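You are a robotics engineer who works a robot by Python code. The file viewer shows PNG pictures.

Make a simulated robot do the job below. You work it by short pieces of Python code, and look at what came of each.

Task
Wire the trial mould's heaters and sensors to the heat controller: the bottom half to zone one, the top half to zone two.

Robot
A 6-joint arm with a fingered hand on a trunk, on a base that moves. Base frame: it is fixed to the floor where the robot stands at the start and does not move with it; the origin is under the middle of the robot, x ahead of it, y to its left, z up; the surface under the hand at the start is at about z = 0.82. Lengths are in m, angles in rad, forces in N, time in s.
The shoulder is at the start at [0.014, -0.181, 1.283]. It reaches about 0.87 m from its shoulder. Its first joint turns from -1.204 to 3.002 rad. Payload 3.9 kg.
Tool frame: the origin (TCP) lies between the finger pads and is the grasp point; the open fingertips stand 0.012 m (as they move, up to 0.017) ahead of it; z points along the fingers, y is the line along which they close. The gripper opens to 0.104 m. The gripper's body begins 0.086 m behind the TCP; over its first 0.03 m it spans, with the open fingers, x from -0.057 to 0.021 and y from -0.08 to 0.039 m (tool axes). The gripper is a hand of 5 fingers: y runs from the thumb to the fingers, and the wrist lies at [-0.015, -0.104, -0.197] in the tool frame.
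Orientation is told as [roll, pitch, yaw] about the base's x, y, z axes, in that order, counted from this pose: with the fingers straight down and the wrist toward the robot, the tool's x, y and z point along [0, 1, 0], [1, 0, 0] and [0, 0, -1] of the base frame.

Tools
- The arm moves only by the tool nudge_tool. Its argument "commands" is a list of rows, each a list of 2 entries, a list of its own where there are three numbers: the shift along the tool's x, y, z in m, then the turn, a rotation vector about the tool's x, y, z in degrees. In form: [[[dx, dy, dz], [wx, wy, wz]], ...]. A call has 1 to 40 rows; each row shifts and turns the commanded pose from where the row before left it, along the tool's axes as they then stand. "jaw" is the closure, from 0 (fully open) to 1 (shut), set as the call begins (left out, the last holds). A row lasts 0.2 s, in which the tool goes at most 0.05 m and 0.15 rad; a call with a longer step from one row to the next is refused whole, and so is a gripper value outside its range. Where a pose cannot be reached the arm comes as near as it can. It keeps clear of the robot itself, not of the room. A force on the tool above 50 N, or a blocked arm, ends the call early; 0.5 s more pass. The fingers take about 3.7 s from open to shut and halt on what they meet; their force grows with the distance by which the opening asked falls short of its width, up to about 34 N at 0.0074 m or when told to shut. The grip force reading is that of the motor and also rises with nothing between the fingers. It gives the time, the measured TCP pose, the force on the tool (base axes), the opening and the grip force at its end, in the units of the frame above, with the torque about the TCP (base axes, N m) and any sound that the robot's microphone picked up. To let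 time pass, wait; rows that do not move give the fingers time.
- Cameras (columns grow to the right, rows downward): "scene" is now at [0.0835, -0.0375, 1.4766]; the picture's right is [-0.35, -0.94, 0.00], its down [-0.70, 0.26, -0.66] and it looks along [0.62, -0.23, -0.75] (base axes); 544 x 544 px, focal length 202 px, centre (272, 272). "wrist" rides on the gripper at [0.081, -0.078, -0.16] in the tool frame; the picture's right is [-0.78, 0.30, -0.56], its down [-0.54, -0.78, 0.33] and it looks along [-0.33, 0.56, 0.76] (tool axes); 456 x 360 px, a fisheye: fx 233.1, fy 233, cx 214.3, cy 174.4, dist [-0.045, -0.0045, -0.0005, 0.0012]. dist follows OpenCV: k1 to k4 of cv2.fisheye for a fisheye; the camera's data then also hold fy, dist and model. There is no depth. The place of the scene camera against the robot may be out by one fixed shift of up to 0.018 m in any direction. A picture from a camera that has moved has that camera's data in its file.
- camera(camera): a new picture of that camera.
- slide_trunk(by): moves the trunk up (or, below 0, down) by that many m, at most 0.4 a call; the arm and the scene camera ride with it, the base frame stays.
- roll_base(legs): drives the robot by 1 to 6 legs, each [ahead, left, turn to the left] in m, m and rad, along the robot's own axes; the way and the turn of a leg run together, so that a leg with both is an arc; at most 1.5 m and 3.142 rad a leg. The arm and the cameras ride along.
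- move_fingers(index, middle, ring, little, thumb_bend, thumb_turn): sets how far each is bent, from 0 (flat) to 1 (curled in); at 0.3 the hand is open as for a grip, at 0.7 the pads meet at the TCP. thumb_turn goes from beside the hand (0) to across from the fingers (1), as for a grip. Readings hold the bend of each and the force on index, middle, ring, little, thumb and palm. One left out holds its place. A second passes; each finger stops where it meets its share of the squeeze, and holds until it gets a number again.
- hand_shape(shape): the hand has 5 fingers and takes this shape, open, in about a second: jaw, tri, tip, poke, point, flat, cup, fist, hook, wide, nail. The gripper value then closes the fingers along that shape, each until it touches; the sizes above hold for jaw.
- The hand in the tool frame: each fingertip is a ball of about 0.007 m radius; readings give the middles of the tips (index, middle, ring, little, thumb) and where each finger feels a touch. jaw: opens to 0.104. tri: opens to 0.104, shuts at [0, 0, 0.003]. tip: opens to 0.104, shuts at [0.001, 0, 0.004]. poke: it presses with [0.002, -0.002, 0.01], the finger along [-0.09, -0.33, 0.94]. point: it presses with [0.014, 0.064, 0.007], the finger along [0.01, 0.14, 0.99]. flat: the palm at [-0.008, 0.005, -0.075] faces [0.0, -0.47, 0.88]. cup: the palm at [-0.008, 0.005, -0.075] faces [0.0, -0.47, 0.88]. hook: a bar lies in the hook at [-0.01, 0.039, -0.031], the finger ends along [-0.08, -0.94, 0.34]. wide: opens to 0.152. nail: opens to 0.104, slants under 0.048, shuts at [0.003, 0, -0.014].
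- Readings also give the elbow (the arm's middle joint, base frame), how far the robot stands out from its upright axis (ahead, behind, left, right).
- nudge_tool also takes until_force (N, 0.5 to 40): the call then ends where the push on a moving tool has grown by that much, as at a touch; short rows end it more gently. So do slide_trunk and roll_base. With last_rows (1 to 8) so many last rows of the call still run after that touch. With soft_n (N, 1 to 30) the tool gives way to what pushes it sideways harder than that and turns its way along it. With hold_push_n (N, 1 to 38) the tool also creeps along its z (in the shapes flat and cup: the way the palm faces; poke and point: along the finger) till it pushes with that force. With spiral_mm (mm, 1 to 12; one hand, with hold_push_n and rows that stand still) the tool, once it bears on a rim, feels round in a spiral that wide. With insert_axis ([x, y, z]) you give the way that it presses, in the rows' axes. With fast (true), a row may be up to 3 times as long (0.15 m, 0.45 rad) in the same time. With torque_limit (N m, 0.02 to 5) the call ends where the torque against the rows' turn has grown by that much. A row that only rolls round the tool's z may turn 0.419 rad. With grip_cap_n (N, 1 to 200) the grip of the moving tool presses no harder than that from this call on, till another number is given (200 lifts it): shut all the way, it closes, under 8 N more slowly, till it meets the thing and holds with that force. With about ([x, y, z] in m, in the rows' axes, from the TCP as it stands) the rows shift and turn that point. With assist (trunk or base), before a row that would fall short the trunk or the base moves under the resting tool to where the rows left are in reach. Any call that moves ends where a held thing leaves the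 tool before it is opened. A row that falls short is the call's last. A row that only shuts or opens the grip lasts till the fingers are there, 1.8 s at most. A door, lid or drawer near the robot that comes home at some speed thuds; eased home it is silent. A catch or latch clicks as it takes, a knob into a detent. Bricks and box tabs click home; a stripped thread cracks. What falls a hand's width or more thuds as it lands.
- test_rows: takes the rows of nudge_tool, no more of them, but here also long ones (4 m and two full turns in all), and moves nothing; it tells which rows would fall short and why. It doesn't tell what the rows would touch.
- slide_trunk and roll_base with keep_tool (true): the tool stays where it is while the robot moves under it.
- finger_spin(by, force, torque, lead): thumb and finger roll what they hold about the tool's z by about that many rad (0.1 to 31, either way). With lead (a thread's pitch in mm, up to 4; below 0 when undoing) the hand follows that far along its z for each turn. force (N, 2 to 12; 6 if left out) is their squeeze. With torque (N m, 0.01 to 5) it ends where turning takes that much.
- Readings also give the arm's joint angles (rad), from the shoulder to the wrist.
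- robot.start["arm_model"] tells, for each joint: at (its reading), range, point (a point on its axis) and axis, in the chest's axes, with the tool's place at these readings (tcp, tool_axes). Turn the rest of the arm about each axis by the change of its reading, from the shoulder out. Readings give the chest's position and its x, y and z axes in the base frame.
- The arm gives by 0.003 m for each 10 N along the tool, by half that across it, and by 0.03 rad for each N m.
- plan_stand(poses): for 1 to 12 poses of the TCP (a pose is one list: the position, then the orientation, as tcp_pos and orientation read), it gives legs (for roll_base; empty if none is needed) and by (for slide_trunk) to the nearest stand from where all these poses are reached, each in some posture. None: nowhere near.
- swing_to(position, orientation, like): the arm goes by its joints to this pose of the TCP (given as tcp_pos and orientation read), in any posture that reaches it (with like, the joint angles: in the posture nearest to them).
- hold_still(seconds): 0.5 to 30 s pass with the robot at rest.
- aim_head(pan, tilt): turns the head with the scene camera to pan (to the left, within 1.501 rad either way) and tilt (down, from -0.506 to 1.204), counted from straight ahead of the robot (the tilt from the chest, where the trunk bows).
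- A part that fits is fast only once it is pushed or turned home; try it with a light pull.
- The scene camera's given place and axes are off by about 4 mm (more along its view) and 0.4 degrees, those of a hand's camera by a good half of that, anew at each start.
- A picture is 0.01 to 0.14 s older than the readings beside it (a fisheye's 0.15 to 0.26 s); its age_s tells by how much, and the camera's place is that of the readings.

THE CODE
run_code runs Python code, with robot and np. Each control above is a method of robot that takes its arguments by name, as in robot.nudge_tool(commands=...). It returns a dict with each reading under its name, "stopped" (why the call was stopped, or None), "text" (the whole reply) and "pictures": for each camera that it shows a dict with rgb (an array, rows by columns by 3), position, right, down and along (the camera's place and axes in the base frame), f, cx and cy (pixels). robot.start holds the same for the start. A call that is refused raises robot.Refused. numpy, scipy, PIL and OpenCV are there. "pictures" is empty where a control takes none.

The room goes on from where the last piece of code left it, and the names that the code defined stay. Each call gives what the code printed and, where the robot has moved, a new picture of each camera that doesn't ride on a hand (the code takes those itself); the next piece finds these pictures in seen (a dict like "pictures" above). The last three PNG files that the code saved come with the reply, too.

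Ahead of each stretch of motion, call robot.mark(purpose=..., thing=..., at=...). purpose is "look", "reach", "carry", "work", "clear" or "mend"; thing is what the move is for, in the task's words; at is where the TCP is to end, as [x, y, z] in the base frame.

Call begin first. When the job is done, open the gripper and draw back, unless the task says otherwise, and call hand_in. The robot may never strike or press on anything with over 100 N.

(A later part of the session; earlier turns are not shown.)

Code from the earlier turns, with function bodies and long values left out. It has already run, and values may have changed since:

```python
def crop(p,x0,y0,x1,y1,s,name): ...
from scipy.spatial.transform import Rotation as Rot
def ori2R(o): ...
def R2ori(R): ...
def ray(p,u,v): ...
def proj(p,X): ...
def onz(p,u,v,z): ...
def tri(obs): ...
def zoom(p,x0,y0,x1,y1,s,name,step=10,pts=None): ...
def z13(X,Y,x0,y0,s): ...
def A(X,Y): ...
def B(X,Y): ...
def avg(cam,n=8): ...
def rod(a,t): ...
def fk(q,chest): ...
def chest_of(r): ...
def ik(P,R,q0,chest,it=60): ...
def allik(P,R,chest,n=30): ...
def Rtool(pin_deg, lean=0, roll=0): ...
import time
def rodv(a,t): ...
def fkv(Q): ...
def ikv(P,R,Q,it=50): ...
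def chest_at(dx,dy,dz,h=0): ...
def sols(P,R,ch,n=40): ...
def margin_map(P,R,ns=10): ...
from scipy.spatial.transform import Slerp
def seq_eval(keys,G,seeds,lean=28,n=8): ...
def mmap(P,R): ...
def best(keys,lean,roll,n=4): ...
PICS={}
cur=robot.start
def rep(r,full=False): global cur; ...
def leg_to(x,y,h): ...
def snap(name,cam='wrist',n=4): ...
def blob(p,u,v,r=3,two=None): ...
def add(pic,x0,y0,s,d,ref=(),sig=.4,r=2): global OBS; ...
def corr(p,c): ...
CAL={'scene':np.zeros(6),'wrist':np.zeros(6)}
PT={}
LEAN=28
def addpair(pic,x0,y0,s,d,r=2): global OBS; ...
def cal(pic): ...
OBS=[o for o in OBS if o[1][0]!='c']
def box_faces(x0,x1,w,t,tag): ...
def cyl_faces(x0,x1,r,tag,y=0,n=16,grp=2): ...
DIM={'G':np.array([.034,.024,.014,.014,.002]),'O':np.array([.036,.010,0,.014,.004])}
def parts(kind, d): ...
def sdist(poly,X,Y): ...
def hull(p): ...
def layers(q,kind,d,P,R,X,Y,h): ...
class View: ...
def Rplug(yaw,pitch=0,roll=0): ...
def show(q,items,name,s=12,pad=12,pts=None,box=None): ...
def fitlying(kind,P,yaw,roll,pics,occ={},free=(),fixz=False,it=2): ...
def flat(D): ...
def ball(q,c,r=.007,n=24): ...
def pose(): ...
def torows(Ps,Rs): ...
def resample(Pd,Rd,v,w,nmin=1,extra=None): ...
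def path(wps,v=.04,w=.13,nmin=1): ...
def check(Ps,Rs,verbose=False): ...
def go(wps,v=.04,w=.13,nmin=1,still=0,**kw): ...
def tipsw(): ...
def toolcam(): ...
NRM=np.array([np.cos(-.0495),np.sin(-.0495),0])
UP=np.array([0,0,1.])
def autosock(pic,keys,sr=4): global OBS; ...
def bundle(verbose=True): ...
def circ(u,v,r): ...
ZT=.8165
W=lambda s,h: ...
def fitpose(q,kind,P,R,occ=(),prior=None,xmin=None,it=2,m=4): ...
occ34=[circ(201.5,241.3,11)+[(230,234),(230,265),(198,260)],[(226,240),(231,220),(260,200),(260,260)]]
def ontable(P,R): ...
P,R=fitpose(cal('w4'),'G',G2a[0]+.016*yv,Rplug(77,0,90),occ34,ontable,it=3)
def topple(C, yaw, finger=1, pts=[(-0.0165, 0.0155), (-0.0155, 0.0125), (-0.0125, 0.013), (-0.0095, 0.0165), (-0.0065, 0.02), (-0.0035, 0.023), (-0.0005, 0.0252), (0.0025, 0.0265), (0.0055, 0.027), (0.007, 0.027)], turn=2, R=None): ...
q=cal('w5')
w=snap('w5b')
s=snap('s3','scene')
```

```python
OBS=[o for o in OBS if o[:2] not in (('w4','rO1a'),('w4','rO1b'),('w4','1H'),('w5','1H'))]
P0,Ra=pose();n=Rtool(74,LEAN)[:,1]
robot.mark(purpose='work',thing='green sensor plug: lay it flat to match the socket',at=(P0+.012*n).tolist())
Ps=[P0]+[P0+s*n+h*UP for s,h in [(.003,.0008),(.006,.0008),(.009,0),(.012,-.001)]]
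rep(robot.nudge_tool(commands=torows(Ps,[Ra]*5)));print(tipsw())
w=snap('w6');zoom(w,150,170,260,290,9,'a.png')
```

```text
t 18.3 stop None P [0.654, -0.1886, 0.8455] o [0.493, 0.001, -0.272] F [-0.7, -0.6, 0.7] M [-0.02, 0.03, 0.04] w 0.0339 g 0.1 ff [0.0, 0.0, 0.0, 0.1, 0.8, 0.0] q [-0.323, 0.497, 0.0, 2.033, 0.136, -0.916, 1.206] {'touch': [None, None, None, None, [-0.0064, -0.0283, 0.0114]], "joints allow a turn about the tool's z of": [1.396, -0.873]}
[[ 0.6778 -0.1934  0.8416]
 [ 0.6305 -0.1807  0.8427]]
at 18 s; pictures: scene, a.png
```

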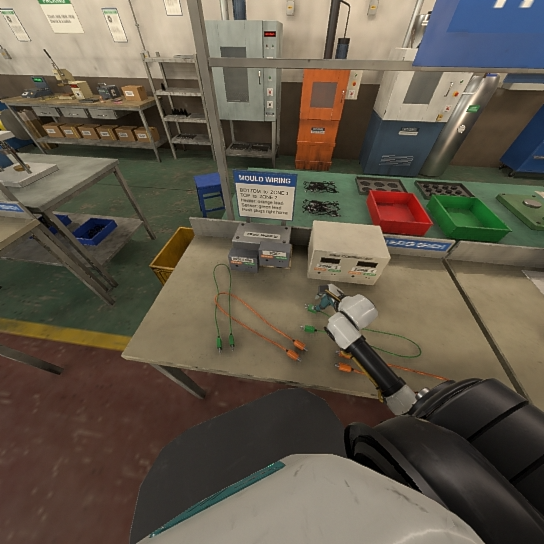

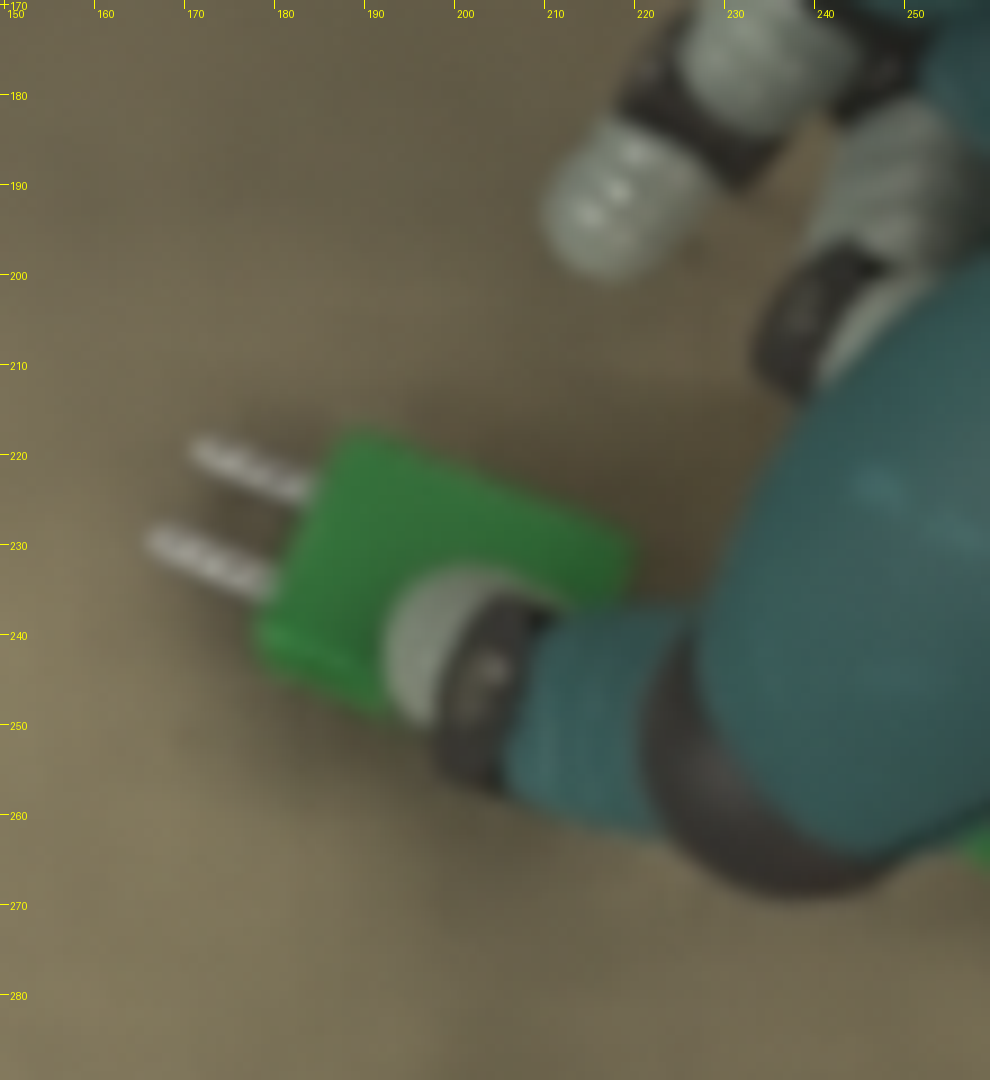

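```python
autosock('w6',['1S','2H','2S','BH','BS','TH','TS']);bundle(False)
q=cal('w6');P0,Ra=pose();print('touch',P0+Ra@np.array(cur['touch'][4]))
for zt in (.8165,.821):
    ZT=zt
    P6,R6=fitpose(q,'G',onz(q,183,230,ZT+.006),Rplug(72,0,175),occ34,ontable,it=3);print(R6.T@(tipsw()[1]-P6))
show(q,[('G',P6,R6)],'a.png',pts=list(tipsw())+[P0+Ra@np.array(cur['touch'][4])])
zoom(PICS['s1'],305,200,355,262,18,'b.png')
zoom(PICS['w2'],170,245,225,300,18,'c.png')
print(cur['text'])
```

```text
1S [-0.4 -0.4]; 2H [-1.  -0.4]; 2S [-0.5 -0.5]; BH [ 0.3 -0.2]; BS [ 0.4 -0.2]; TH [ 0.3 -0.2]; TS [ 0.3 -0.1]; 
touch [ 0.6267 -0.1812  0.8325]
fit [ 0.6444 -0.1651  0.8251] ypr [  70.8    4.4 -176.7] rms 2.52
[-0.0206 -0.009  -0.0155]
fit [ 0.6437 -0.1653  0.8271] ypr [  70.5    4.7 -176.5] rms 2.48
[-0.0202 -0.0081 -0.0135]
t: 18.3
tcp_pos: [0.654, -0.1886, 0.8455]
orientation: [0.493, 0.001, -0.272]
force: [-0.7, -0.6, 0.7]
ft_torque: [-0.02, 0.03, 0.04]
gripper_width: 0.0339
grip_force: 0.1
shape: tip
bend: [0.57, 0.93, 0.95, 0.96, 0.57, 1.0]
finger forces: [0.0, 0.0, 0.0, 0.1, 0.8, 0.0]
fingertips: [[-0.0003, 0.0242, 0.0042], [-0.0093, -0.0042, -0.0472], [-0.025, -0.0076, -0.0549], [-0.0371, -0.0083, -0.0614], [-0.0002, -0.0248, 0.0031]]
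touch: [-, -, -, -, [-0.0064, -0.0283, 0.0114]]
joint angles: [-0.323, 0.497, 0.0, 2.033, 0.136, -0.916, 1.206]
elbow: [0.2403, -0.3895, 1.0033]
joints allow a turn about the tool's z of: [1.396, -0.873]
trunk travel left (down, up): [-0.386, 0.071]
robot x, y, heading: [0.1432, -0.0608, 0.445]
stands out: [0.44, 0.321, 0.285, 0.423]
chest position: [0.1215, -0.0763, 1.2824]
chest axes: [[0.9015, 0.4325, -0.0144], [-0.4325, 0.9016, 0.0031], [0.0143, 0.0035, 0.9999]]
head pan, tilt: [-0.356, 0.831]
at 18 s; pictures: a.png, b.png, c.png
```

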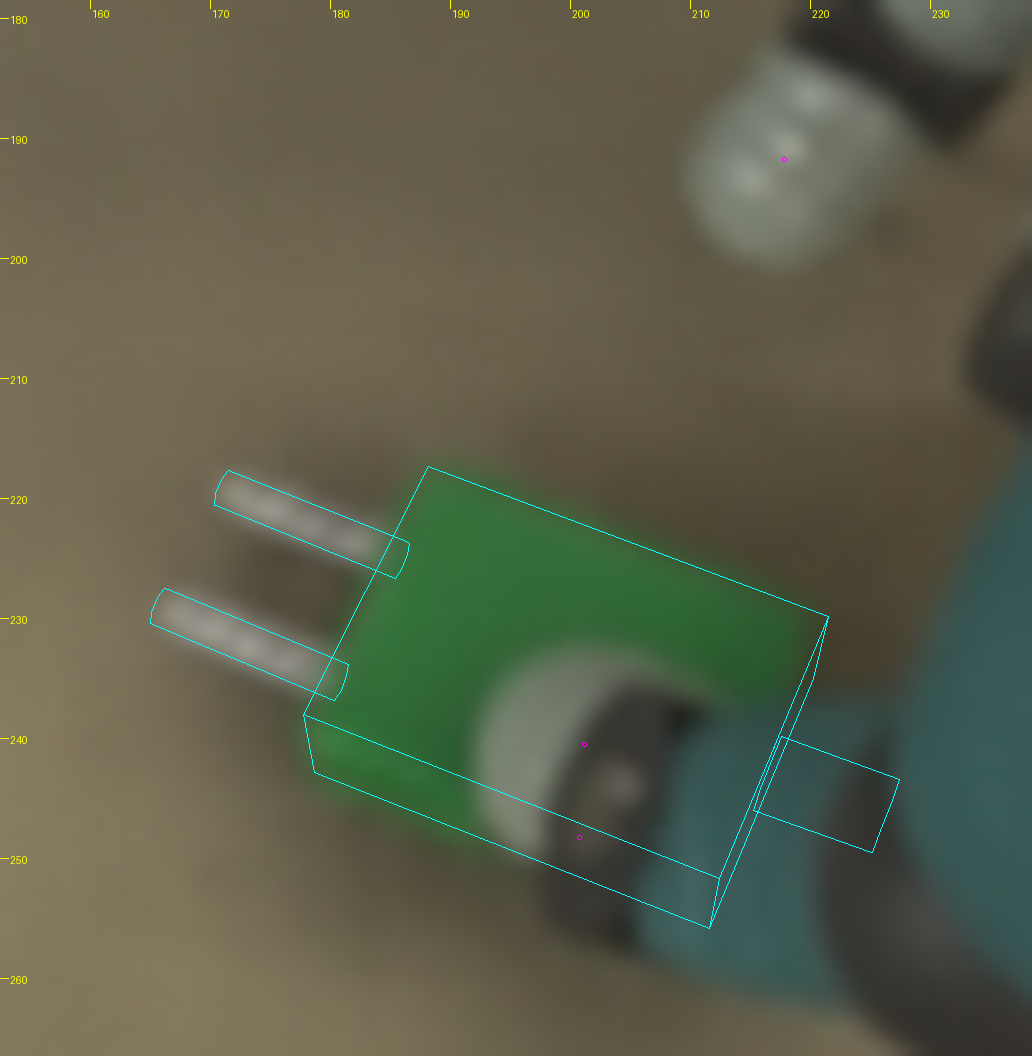

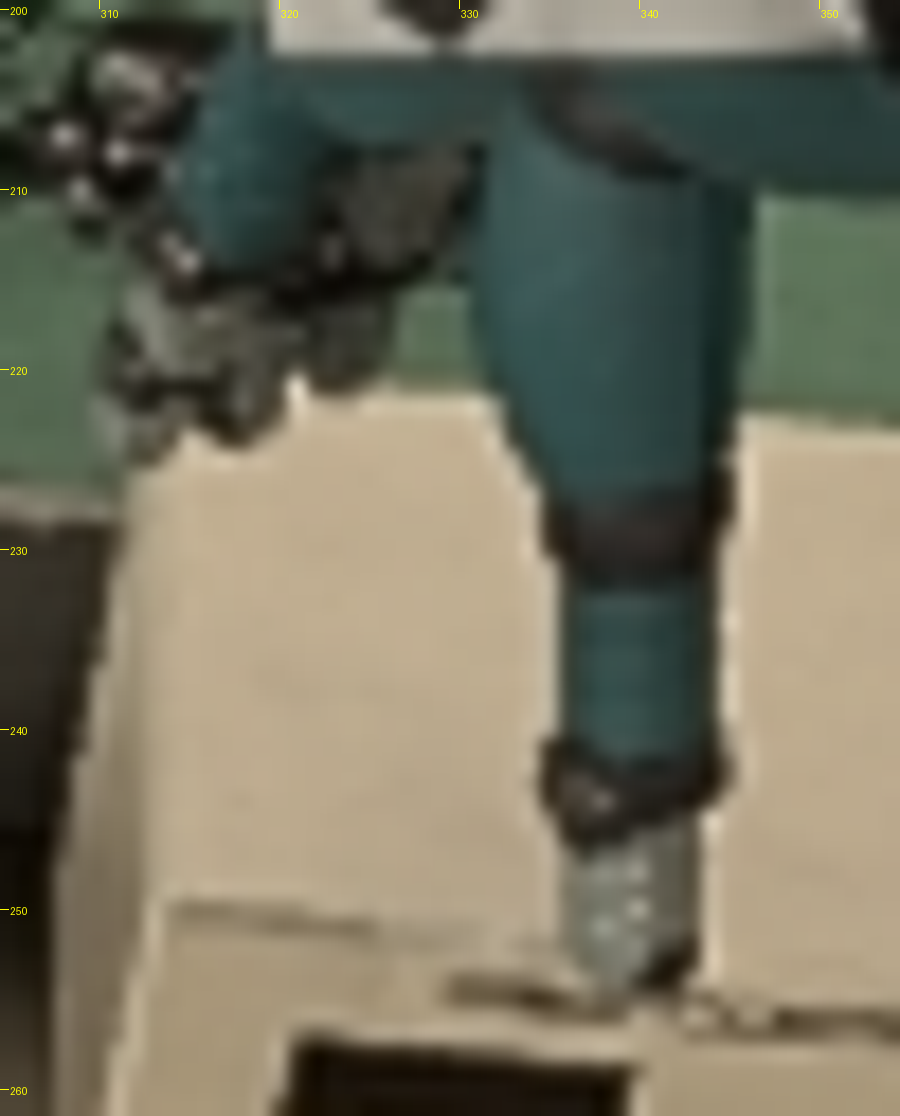

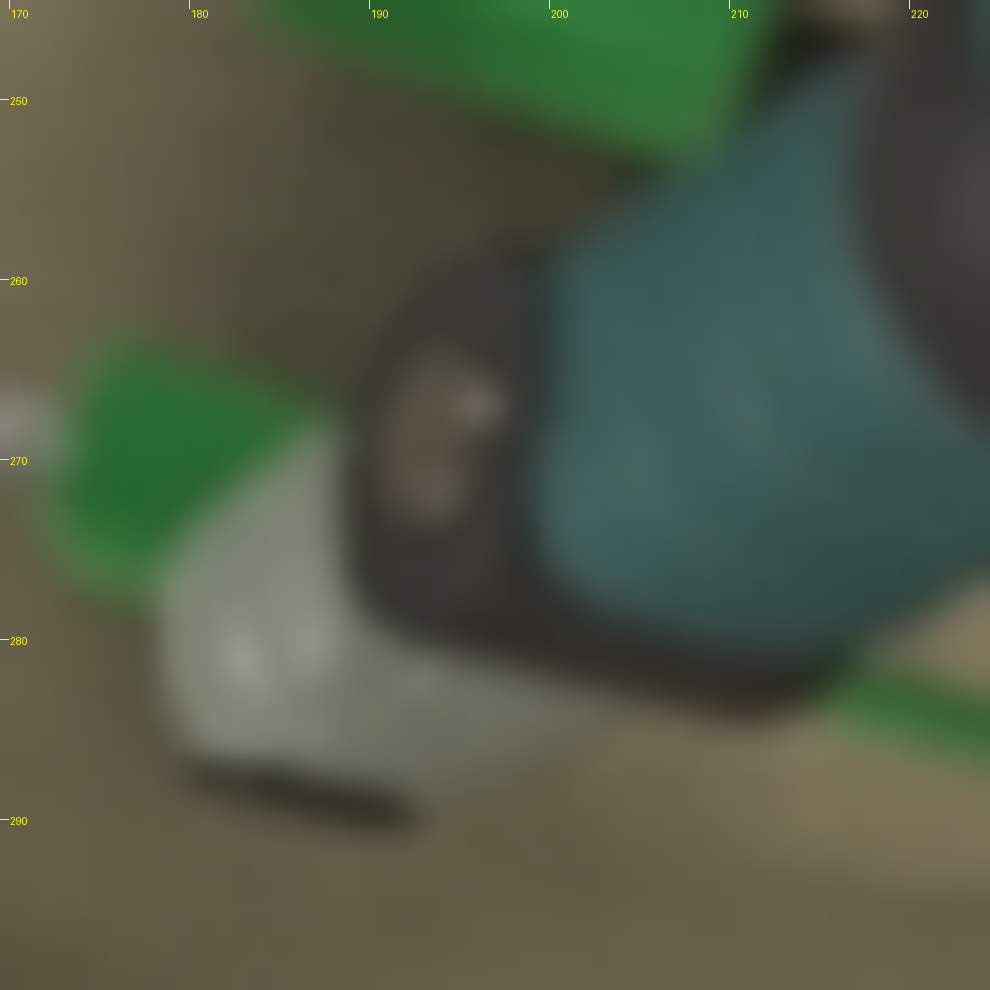

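```python
ZT=.8208
EXTRA=[lambda D:[(D['rO1a'][2]-.0094-ZT)/.0008]]
bundle(2)
q=cal('w6');P6,R6=fitpose(q,'G',P6,Rplug(71,0,180),occ34,lambda P,R:np.r_[ontable(P,R),R[2,0]/.01,R[2,1]/.01])
yaw=np.degrees(np.arctan2(R6[1,0],R6[0,0]));Rg=Rtool(yaw,LEAN);tm=np.array([-.0002,-.0003,.0037])
Cg=P6-.018*R6[:,0];Cg[2]=ZT+.021
P0,Ra=pose();Pn=Cg-Rg@tm
robot.mark(purpose='reach',thing='green sensor lead, first plug',at=(Pn-.011*UP).tolist())
go([(P0*.8+Pn*.2+.0025*UP,Ra),(Pn+.001*UP,Rg)],nmin=4)
w=snap('w7');zoom(w,150,170,260,290,9,'a.png')
```

```text
tips [[0.2, -0.1], [-0.5, -0.1], [0.3, -0.1]]
s0 rms 0.2 [-0.4 -1.  -0.3 -0.2 -0.   0.1] []
s1 rms 0.08 [ 0.1  1.2  0.2  0.2  0.1 -0.1] []
w0 rms 0.24 [ 1.1  0.3 -1.   0.6  0.3 -0.6] []
w1 rms 0.18 [ 0.2  1.8  0.3  0.2 -0.2  2.3] []
w2 rms 0.14 [-1.  -0.3  1.4 -0.1  0.5  0.1] []
w3 rms 0.18 [ 1.3  0.4 -0.2 -0.  -1.1 -0.4] []
w4 rms 0.09 [-0.7 -0.1 -0.7  0.1  0.2  0.4] []
w5 rms 0.23 [ 0.1 -1.   0.3 -0.7 -0.1 -0.3] [('rO1a', [0.1, 0.9])]
w6 rms 0.08 [-0.2  0.5  0.2  0.2  0.5 -1.1] []
[ 0.0039  0.0056  0.0026 -0.0014  0.0024 -0.0037] table 0.8202863640426254
{'1H': [0.7844, -0.2048, 0.864], '1S': [0.7816, -0.261, 0.864], '2H': [0.7778, -0.3372, 0.864], '2S': [0.775, -0.3933, 0.864], 'BH': [0.8026, 0.1342, 0.8508], 'BS': [0.7997, 0.0779, 0.8508], 'TH': [0.7962, 0.0058, 0.903], 'TS': [0.7933, -0.0505, 0.903]}
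fit [ 0.6434 -0.1646  0.8276] ypr [  72.     1.  -178.7] rms 2.63
t 19.6 stop None P [0.6395, -0.1813, 0.8468] o [0.493, -0.001, -0.322] F [0.8, 0.6, 0.7] M [-0.06, -0.03, -0.02] w 0.0339 g 0.0 ff [0.0, 0.1, 0.0, 0.0, 0.0, 0.1] q [-0.349, 0.422, 0.0, 2.075, 0.038, -0.955, 1.236] {"joints allow a turn about the tool's z of": [1.396, -0.873]}
   miss mm [1.9 2.  0.6] deg [ 0.22 -0.13 -0.41]
at 20 s; pictures: scene, a.png
```

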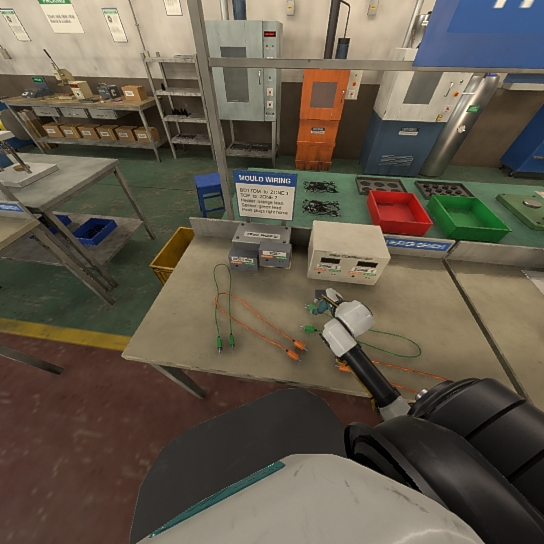

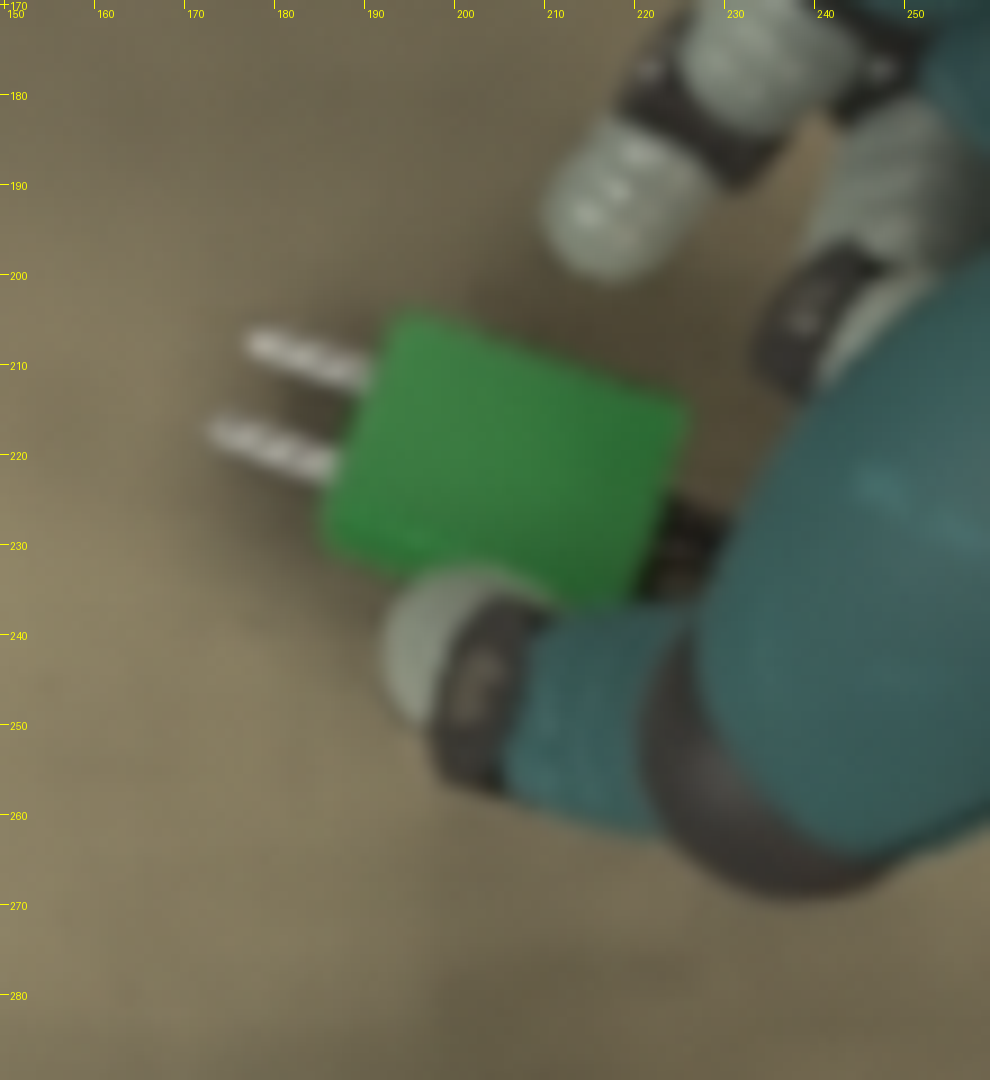

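```python
def rel(pic):
    p=PICS[pic];t=corr(toolcam(),CAL['wrist']);q=dict(p);q['position']=p['P']+p['R']@t['position']
    for k in ('right','down','along'): q[k]=p['R']@t[k]
    return q
flatp=lambda P,R:np.r_[ontable(P,R),R[2,0]/.005,R[2,1]/.005]
q=rel('w7');P7,R7=fitpose(q,'G',P6,R6,occ34,flatp)
show(q,[('G',P7,R7)],'a.png',pts=tipsw())
def yawof(R): return np.degrees(np.arctan2(R[1,0],R[0,0]))
Rg=Rtool(yawof(R7),LEAN)
Cg=P7-.017*R7[:,0];Cg[2]=ZT+.0085;Pn=Cg-Rg@tm;P0,Ra=pose();print(Pn-P0)
go([(Pn+.007*UP,Rg),(Pn,Rg)],v=.003,until_force=2.)
print(tipsw())
w=snap('w8');zoom(w,150,170,260,290,9,'b.png')
```

```text
fit [ 0.6448 -0.1632  0.827 ] ypr [  71.9    0.5 -179.8] rms 3.29
[-0.0002  0.0004 -0.0141]
t 21.9 stop stopped in row 7: the force on the tool changed by as much as was asked; the commanded pose now lies on the row's line, as far along as the tool got P [0.6376, -0.1829, 0.8327] o [0.483, 0.007, -0.315] F [-0.2, -0.6, 0.6] M [0.0, 0.08, -0.02] w 0.0341 g 0.1 ff [0.1, 0.0, 0.0, 0.0, 0.6, 0.0] q [-0.342, 0.4, 0.0, 2.039, 0.038, -0.935, 1.203] {'touch': [None, None, None, None, [-0.0065, -0.0278, 0.0116]], "joints allow a turn about the tool's z of": [1.396, -0.873], 'stopped in row 7': "the force on the tool changed by as much as was asked; the commanded pose now lies on the row's line, as far along as the tool got"}
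   miss mm [-1.7 -2.   0. ] deg [-0.19  0.48  0.05]
[[ 0.6611 -0.1888  0.8287]
 [ 0.6144 -0.174   0.83  ]]
at 22 s; pictures: scene, a.png, b.png
```

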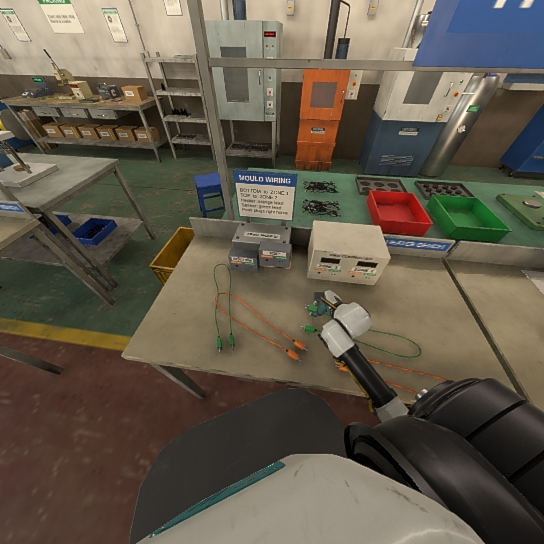

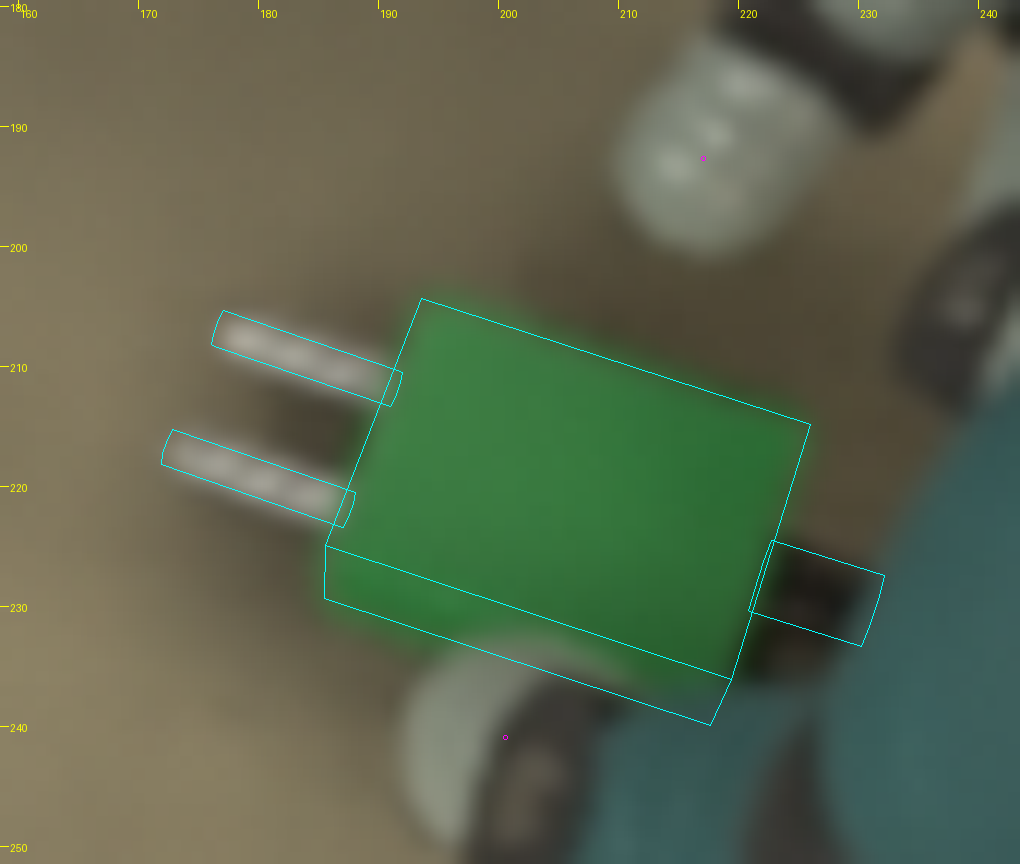

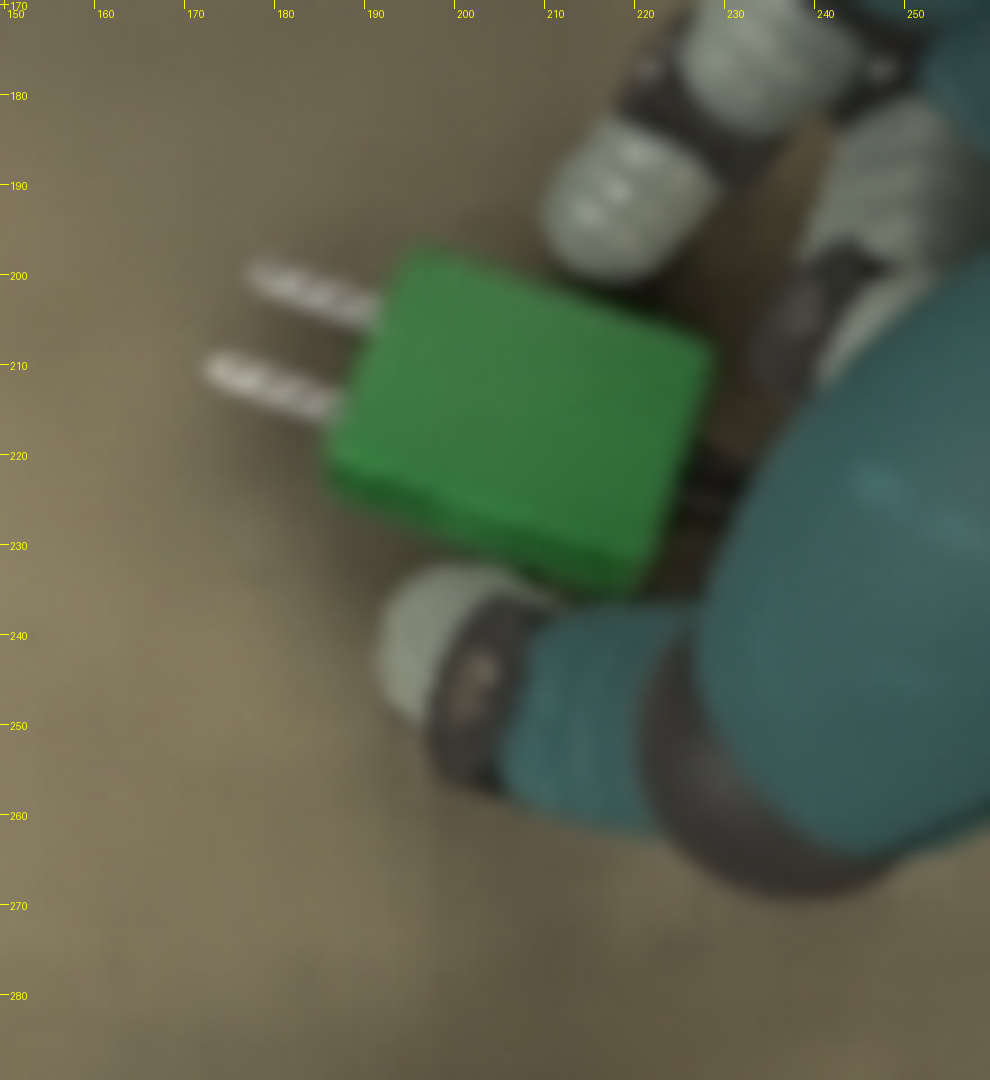

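```python
Z=[[0,0,0],[0,0,0]]
rep(robot.nudge_tool(commands=[Z],jaw=1.0));print(cur['fingertips'],tipsw())
w=snap('w9');zoom(w,150,170,260,290,9,'b.png')
ZT=.8198
EXTRA=[lambda D:[(D['rO1a'][2]-.0096-ZT)/.0008]]
for n in ('w7','w8','w9'): autosock(n,['1S','2H','2S','BH','BS','TH','TS'])
bundle(2)
for n in ['w%d'%i for i in range(2,10)]:
    a_,b_=cal(n),rel(n);p=PICS[n]
    Ma=np.c_[a_['right'],a_['down'],a_['along']];Mb=np.c_[b_['right'],b_['down'],b_['along']]
    print(n,'vision TCP - read TCP',((a_['position']+Ma@Mb.T@(p['P']-b_['position'])-p['P'])*1000).round(1))
```

```text
t 23.4 stop None P [0.6377, -0.1828, 0.8325] o [0.482, 0.004, -0.314] F [0.2, 0.4, 0.6] M [-0.02, -0.02, 0.01] w 0.0209 g 15.1 ff [13.1, 0.0, 0.0, 0.1, 13.1, 0.0] q [-0.342, 0.398, 0.0, 2.039, 0.037, -0.934, 1.201] {'mean force': [-0.04, -0.07, 0.31], 'touch': [[0.0026, 0.0118, 0.0035], None, None, None, [0.0003, -0.0133, 0.0032]], "joints allow a turn about the tool's z of": [1.396, -0.873]}
[[0.0024, 0.0162, 0.004], [-0.0084, -0.0048, -0.054], [-0.0255, -0.0074, -0.0618], [-0.0363, -0.0074, -0.0671], [0.0003, -0.0181, 0.0032]] [[ 0.6543 -0.184   0.83  ]
 [ 0.621  -0.1755  0.8299]]
1S [ 1.7 -0.1]; 2H [1.7 0.1]; 2S [1.5 0.1]; BH [ 0.1 -0.4]; BS [ 0.2 -0.3]; TH [ 0.5 -0.6]; TS [ 0.7 -0.6]; 
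1S [0.2 0.6]; 2H [0.1 0.6]; 2S [0.3 0.5]; BH [-0.1  0.6]; BS [-0.2  0.6]; TH [-0.2  0.6]; TS [-0.1  0.6]; 
1S [0.3 0.7]; 2H [0.2 0.7]; 2S [0.3 0.5]; BH [-0.1  0.7]; BS [-0.2  0.7]; TH [-0.3  0.6]; TS [-0.1  0.6]; 
tips [[0.3, -0.2], [-0.5, -0.1], [0.4, -0.3]]
s0 rms 0.19 [-0.4 -1.1 -0.3 -0.2 -0.   0.1] []
s1 rms 0.08 [ 0.1  1.3  0.2  0.2  0.1 -0.1] []
w0 rms 0.24 [ 1.2  0.3 -1.   0.6  0.4 -0.7] []
w1 rms 0.18 [ 0.   1.8  0.3  0.2 -0.1  2.3] []
w2 rms 0.15 [-1.2 -0.1  1.4 -0.   0.7 -0. ] []
w3 rms 0.18 [ 1.1  0.5 -0.2  0.1 -0.8 -0.6] []
w4 rms 0.09 [-0.9  0.1 -0.6  0.2  0.5  0.2] []
w5 rms 0.21 [-0.1 -0.9  0.3 -0.5  0.1 -0.5] [('rO1a', [0.1, 0.8])]
w6 rms 0.08 [-0.5  0.7  0.2  0.3  0.7 -1.3] []
w7 rms 0.05 [-0.5 -1.1 -0.7 -1.1 -0.   1.2] []
w8 rms 0.03 [ 0.6  0.   0.4  0.  -0.4 -0. ] []
w9 rms 0.04 [ 0.7 -0.1  0.5  0.  -0.5  0. ] []
[ 0.0036  0.0055  0.0026 -0.0017  0.0021 -0.003 ] table 0.8196373184685921
{'1H': [0.7843, -0.2047, 0.8637], '1S': [0.7815, -0.2608, 0.8637], '2H': [0.7778, -0.3369, 0.8637], '2S': [0.775, -0.3931, 0.8637], 'BH': [0.8026, 0.1342, 0.8503], 'BS': [0.7997, 0.0779, 0.8503], 'TH': [0.7962, 0.0058, 0.9026], 'TS': [0.7933, -0.0505, 0.9026]}
w2 vision TCP - read TCP [ 0.2 -0.1  0.1]
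w3 vision TCP - read TCP [1.4 0.2 1.4]
w4 vision TCP - read TCP [-1.4 -0.7  0.6]
w5 vision TCP - read TCP [0.9 1.7 0.1]
w6 vision TCP - read TCP [-1.2  0.4  0.5]
w7 vision TCP - read TCP [-1.3 -1.5 -1. ]
w8 vision TCP - read TCP [ 0.2  0.2 -0.4]
w9 vision TCP - read TCP [ 0.2  0.3 -0.4]
at 23 s; pictures: scene, b.png
```

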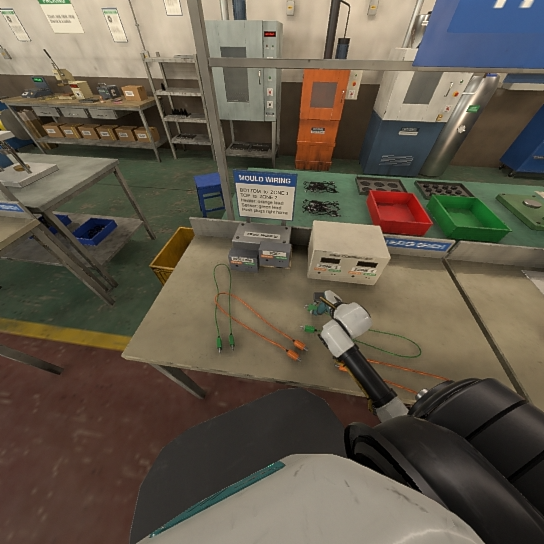

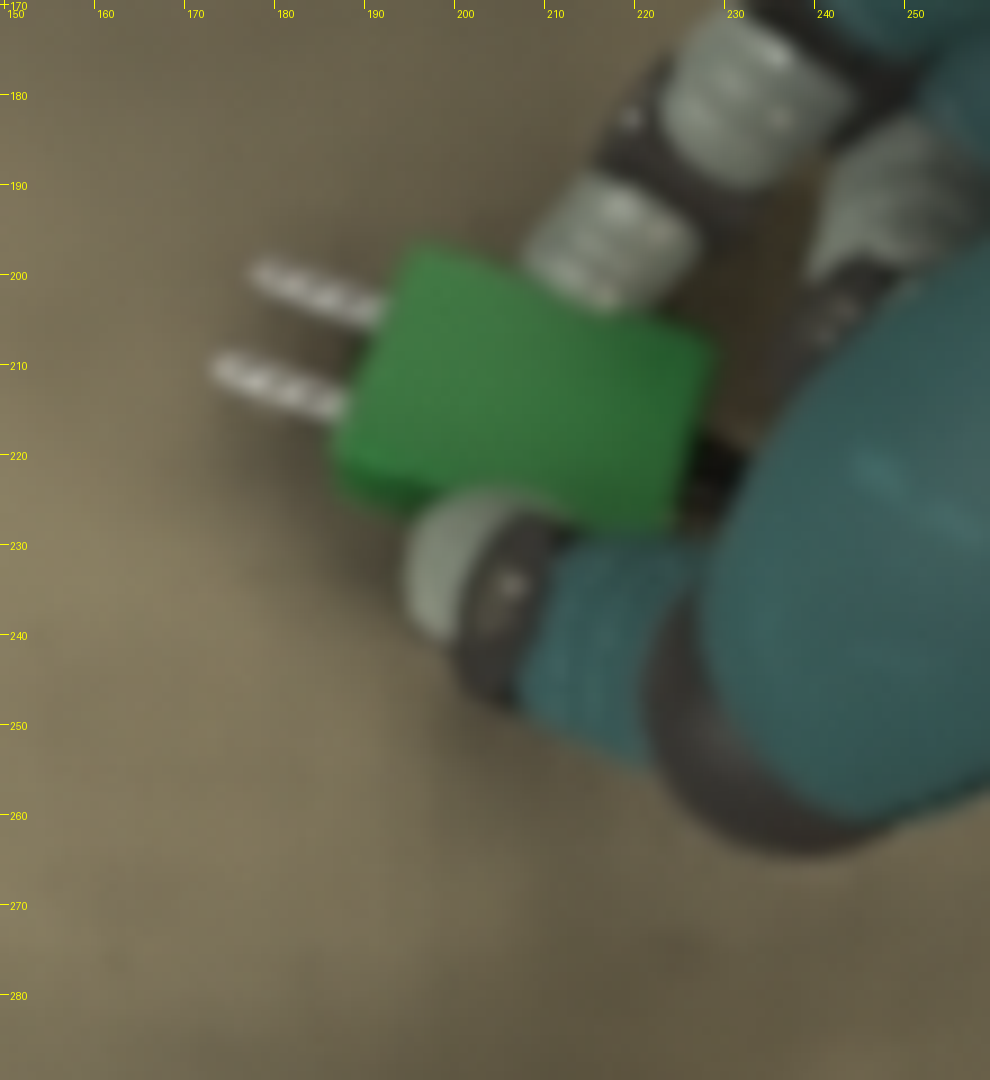

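```python
DIM['G'][:4]=[.032,.0225,.012,.0145]
occg=[circ(204,233,11)+[(230,226),(230,258),(200,250)],circ(217,196.5,11),[(226,232),(231,212),(260,190),(260,260)]]
q=rel('w9');P9,R9=fitpose(q,'G',P7,Rplug(yawof(R7)),occg,lambda P,R:np.r_[(P[2]-(tipsw()[:,2].mean()-.0043))/.0003,R[2,0]/.005,R[2,1]/.005])
P0,Ra=pose();HP,HR=Ra.T@(P9-P0),Ra.T@R9;print('in hand',HP,HR)
def tcp_for(Pp,Rp): R=Rp@HR.T;return Pp-R@HP,R
RS=Rplug(-2.85)
Pt,Rt=tcp_for(PT['2S']-.04*NRM,RS);print(Pt,R2ori(Rt))
wps=[(P0+[0,0,.025],Ra),(np.array([.665,-.28,.892]),Rtool(35,LEAN)),(Pt-.02*NRM+[0,.012,.006],Rtool(2,LEAN)),(Pt,Rt)]
check(*path(wps))
robot.mark(purpose='carry',thing='green sensor plug to the zone two sensor socket',at=(Pt+.04*NRM).tolist())
go(wps,v=.03,w=.11);print(cur['fingertips'])
w=snap('w10');zoom(w,0,0,456,360,2.5,'a.png',20);zoom(w,120,150,250,270,9,'b.png')
```

```text
fit [ 0.6447 -0.1647  0.8243] ypr [72.4 -0.2 -0.2] rms 3.69
in hand [0.0134 0.0011 0.0162] [[ 0.8875 -0.0106  0.4607]
 [-0.0076 -0.9999 -0.0083]
 [ 0.4607  0.0039 -0.8875]]
[ 0.7158 -0.389   0.8719] [ 0.4788  0.0083 -1.6282]
rows 13 margin 0.37 err 0.0001 maxdq 0.15 qend [-0.04  0.59  1.7  -0.19 -1.63  2.27]
t 27.0 stop None P [0.7159, -0.3877, 0.8706] o [0.478, 0.008, -1.626] F [-0.2, -0.3, 0.2] M [0.01, 0.0, -0.01] w 0.0209 g 15.2 ff [13.9, 0.0, 0.0, 0.0, 14.0, 0.1] q [-0.045, 0.579, 0.0, 1.719, -0.202, -1.641, 2.264] {'touch': [[-0.0007, 0.012, 0.0041], None, None, None, [0.0006, -0.013, 0.0019]], "joints allow a turn about the tool's z of": [0.873, -1.92]}
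   miss mm [ 0.1  1.3 -1.3] deg [-0.01  0.05  0.13]
[[-0.0006, 0.0158, 0.0046], [-0.0078, -0.0033, -0.0588], [-0.0248, -0.0036, -0.0657], [-0.0372, -0.0063, -0.0698], [0.0001, -0.018, 0.0016]]
at 27 s; pictures: scene, a.png, b.png
```

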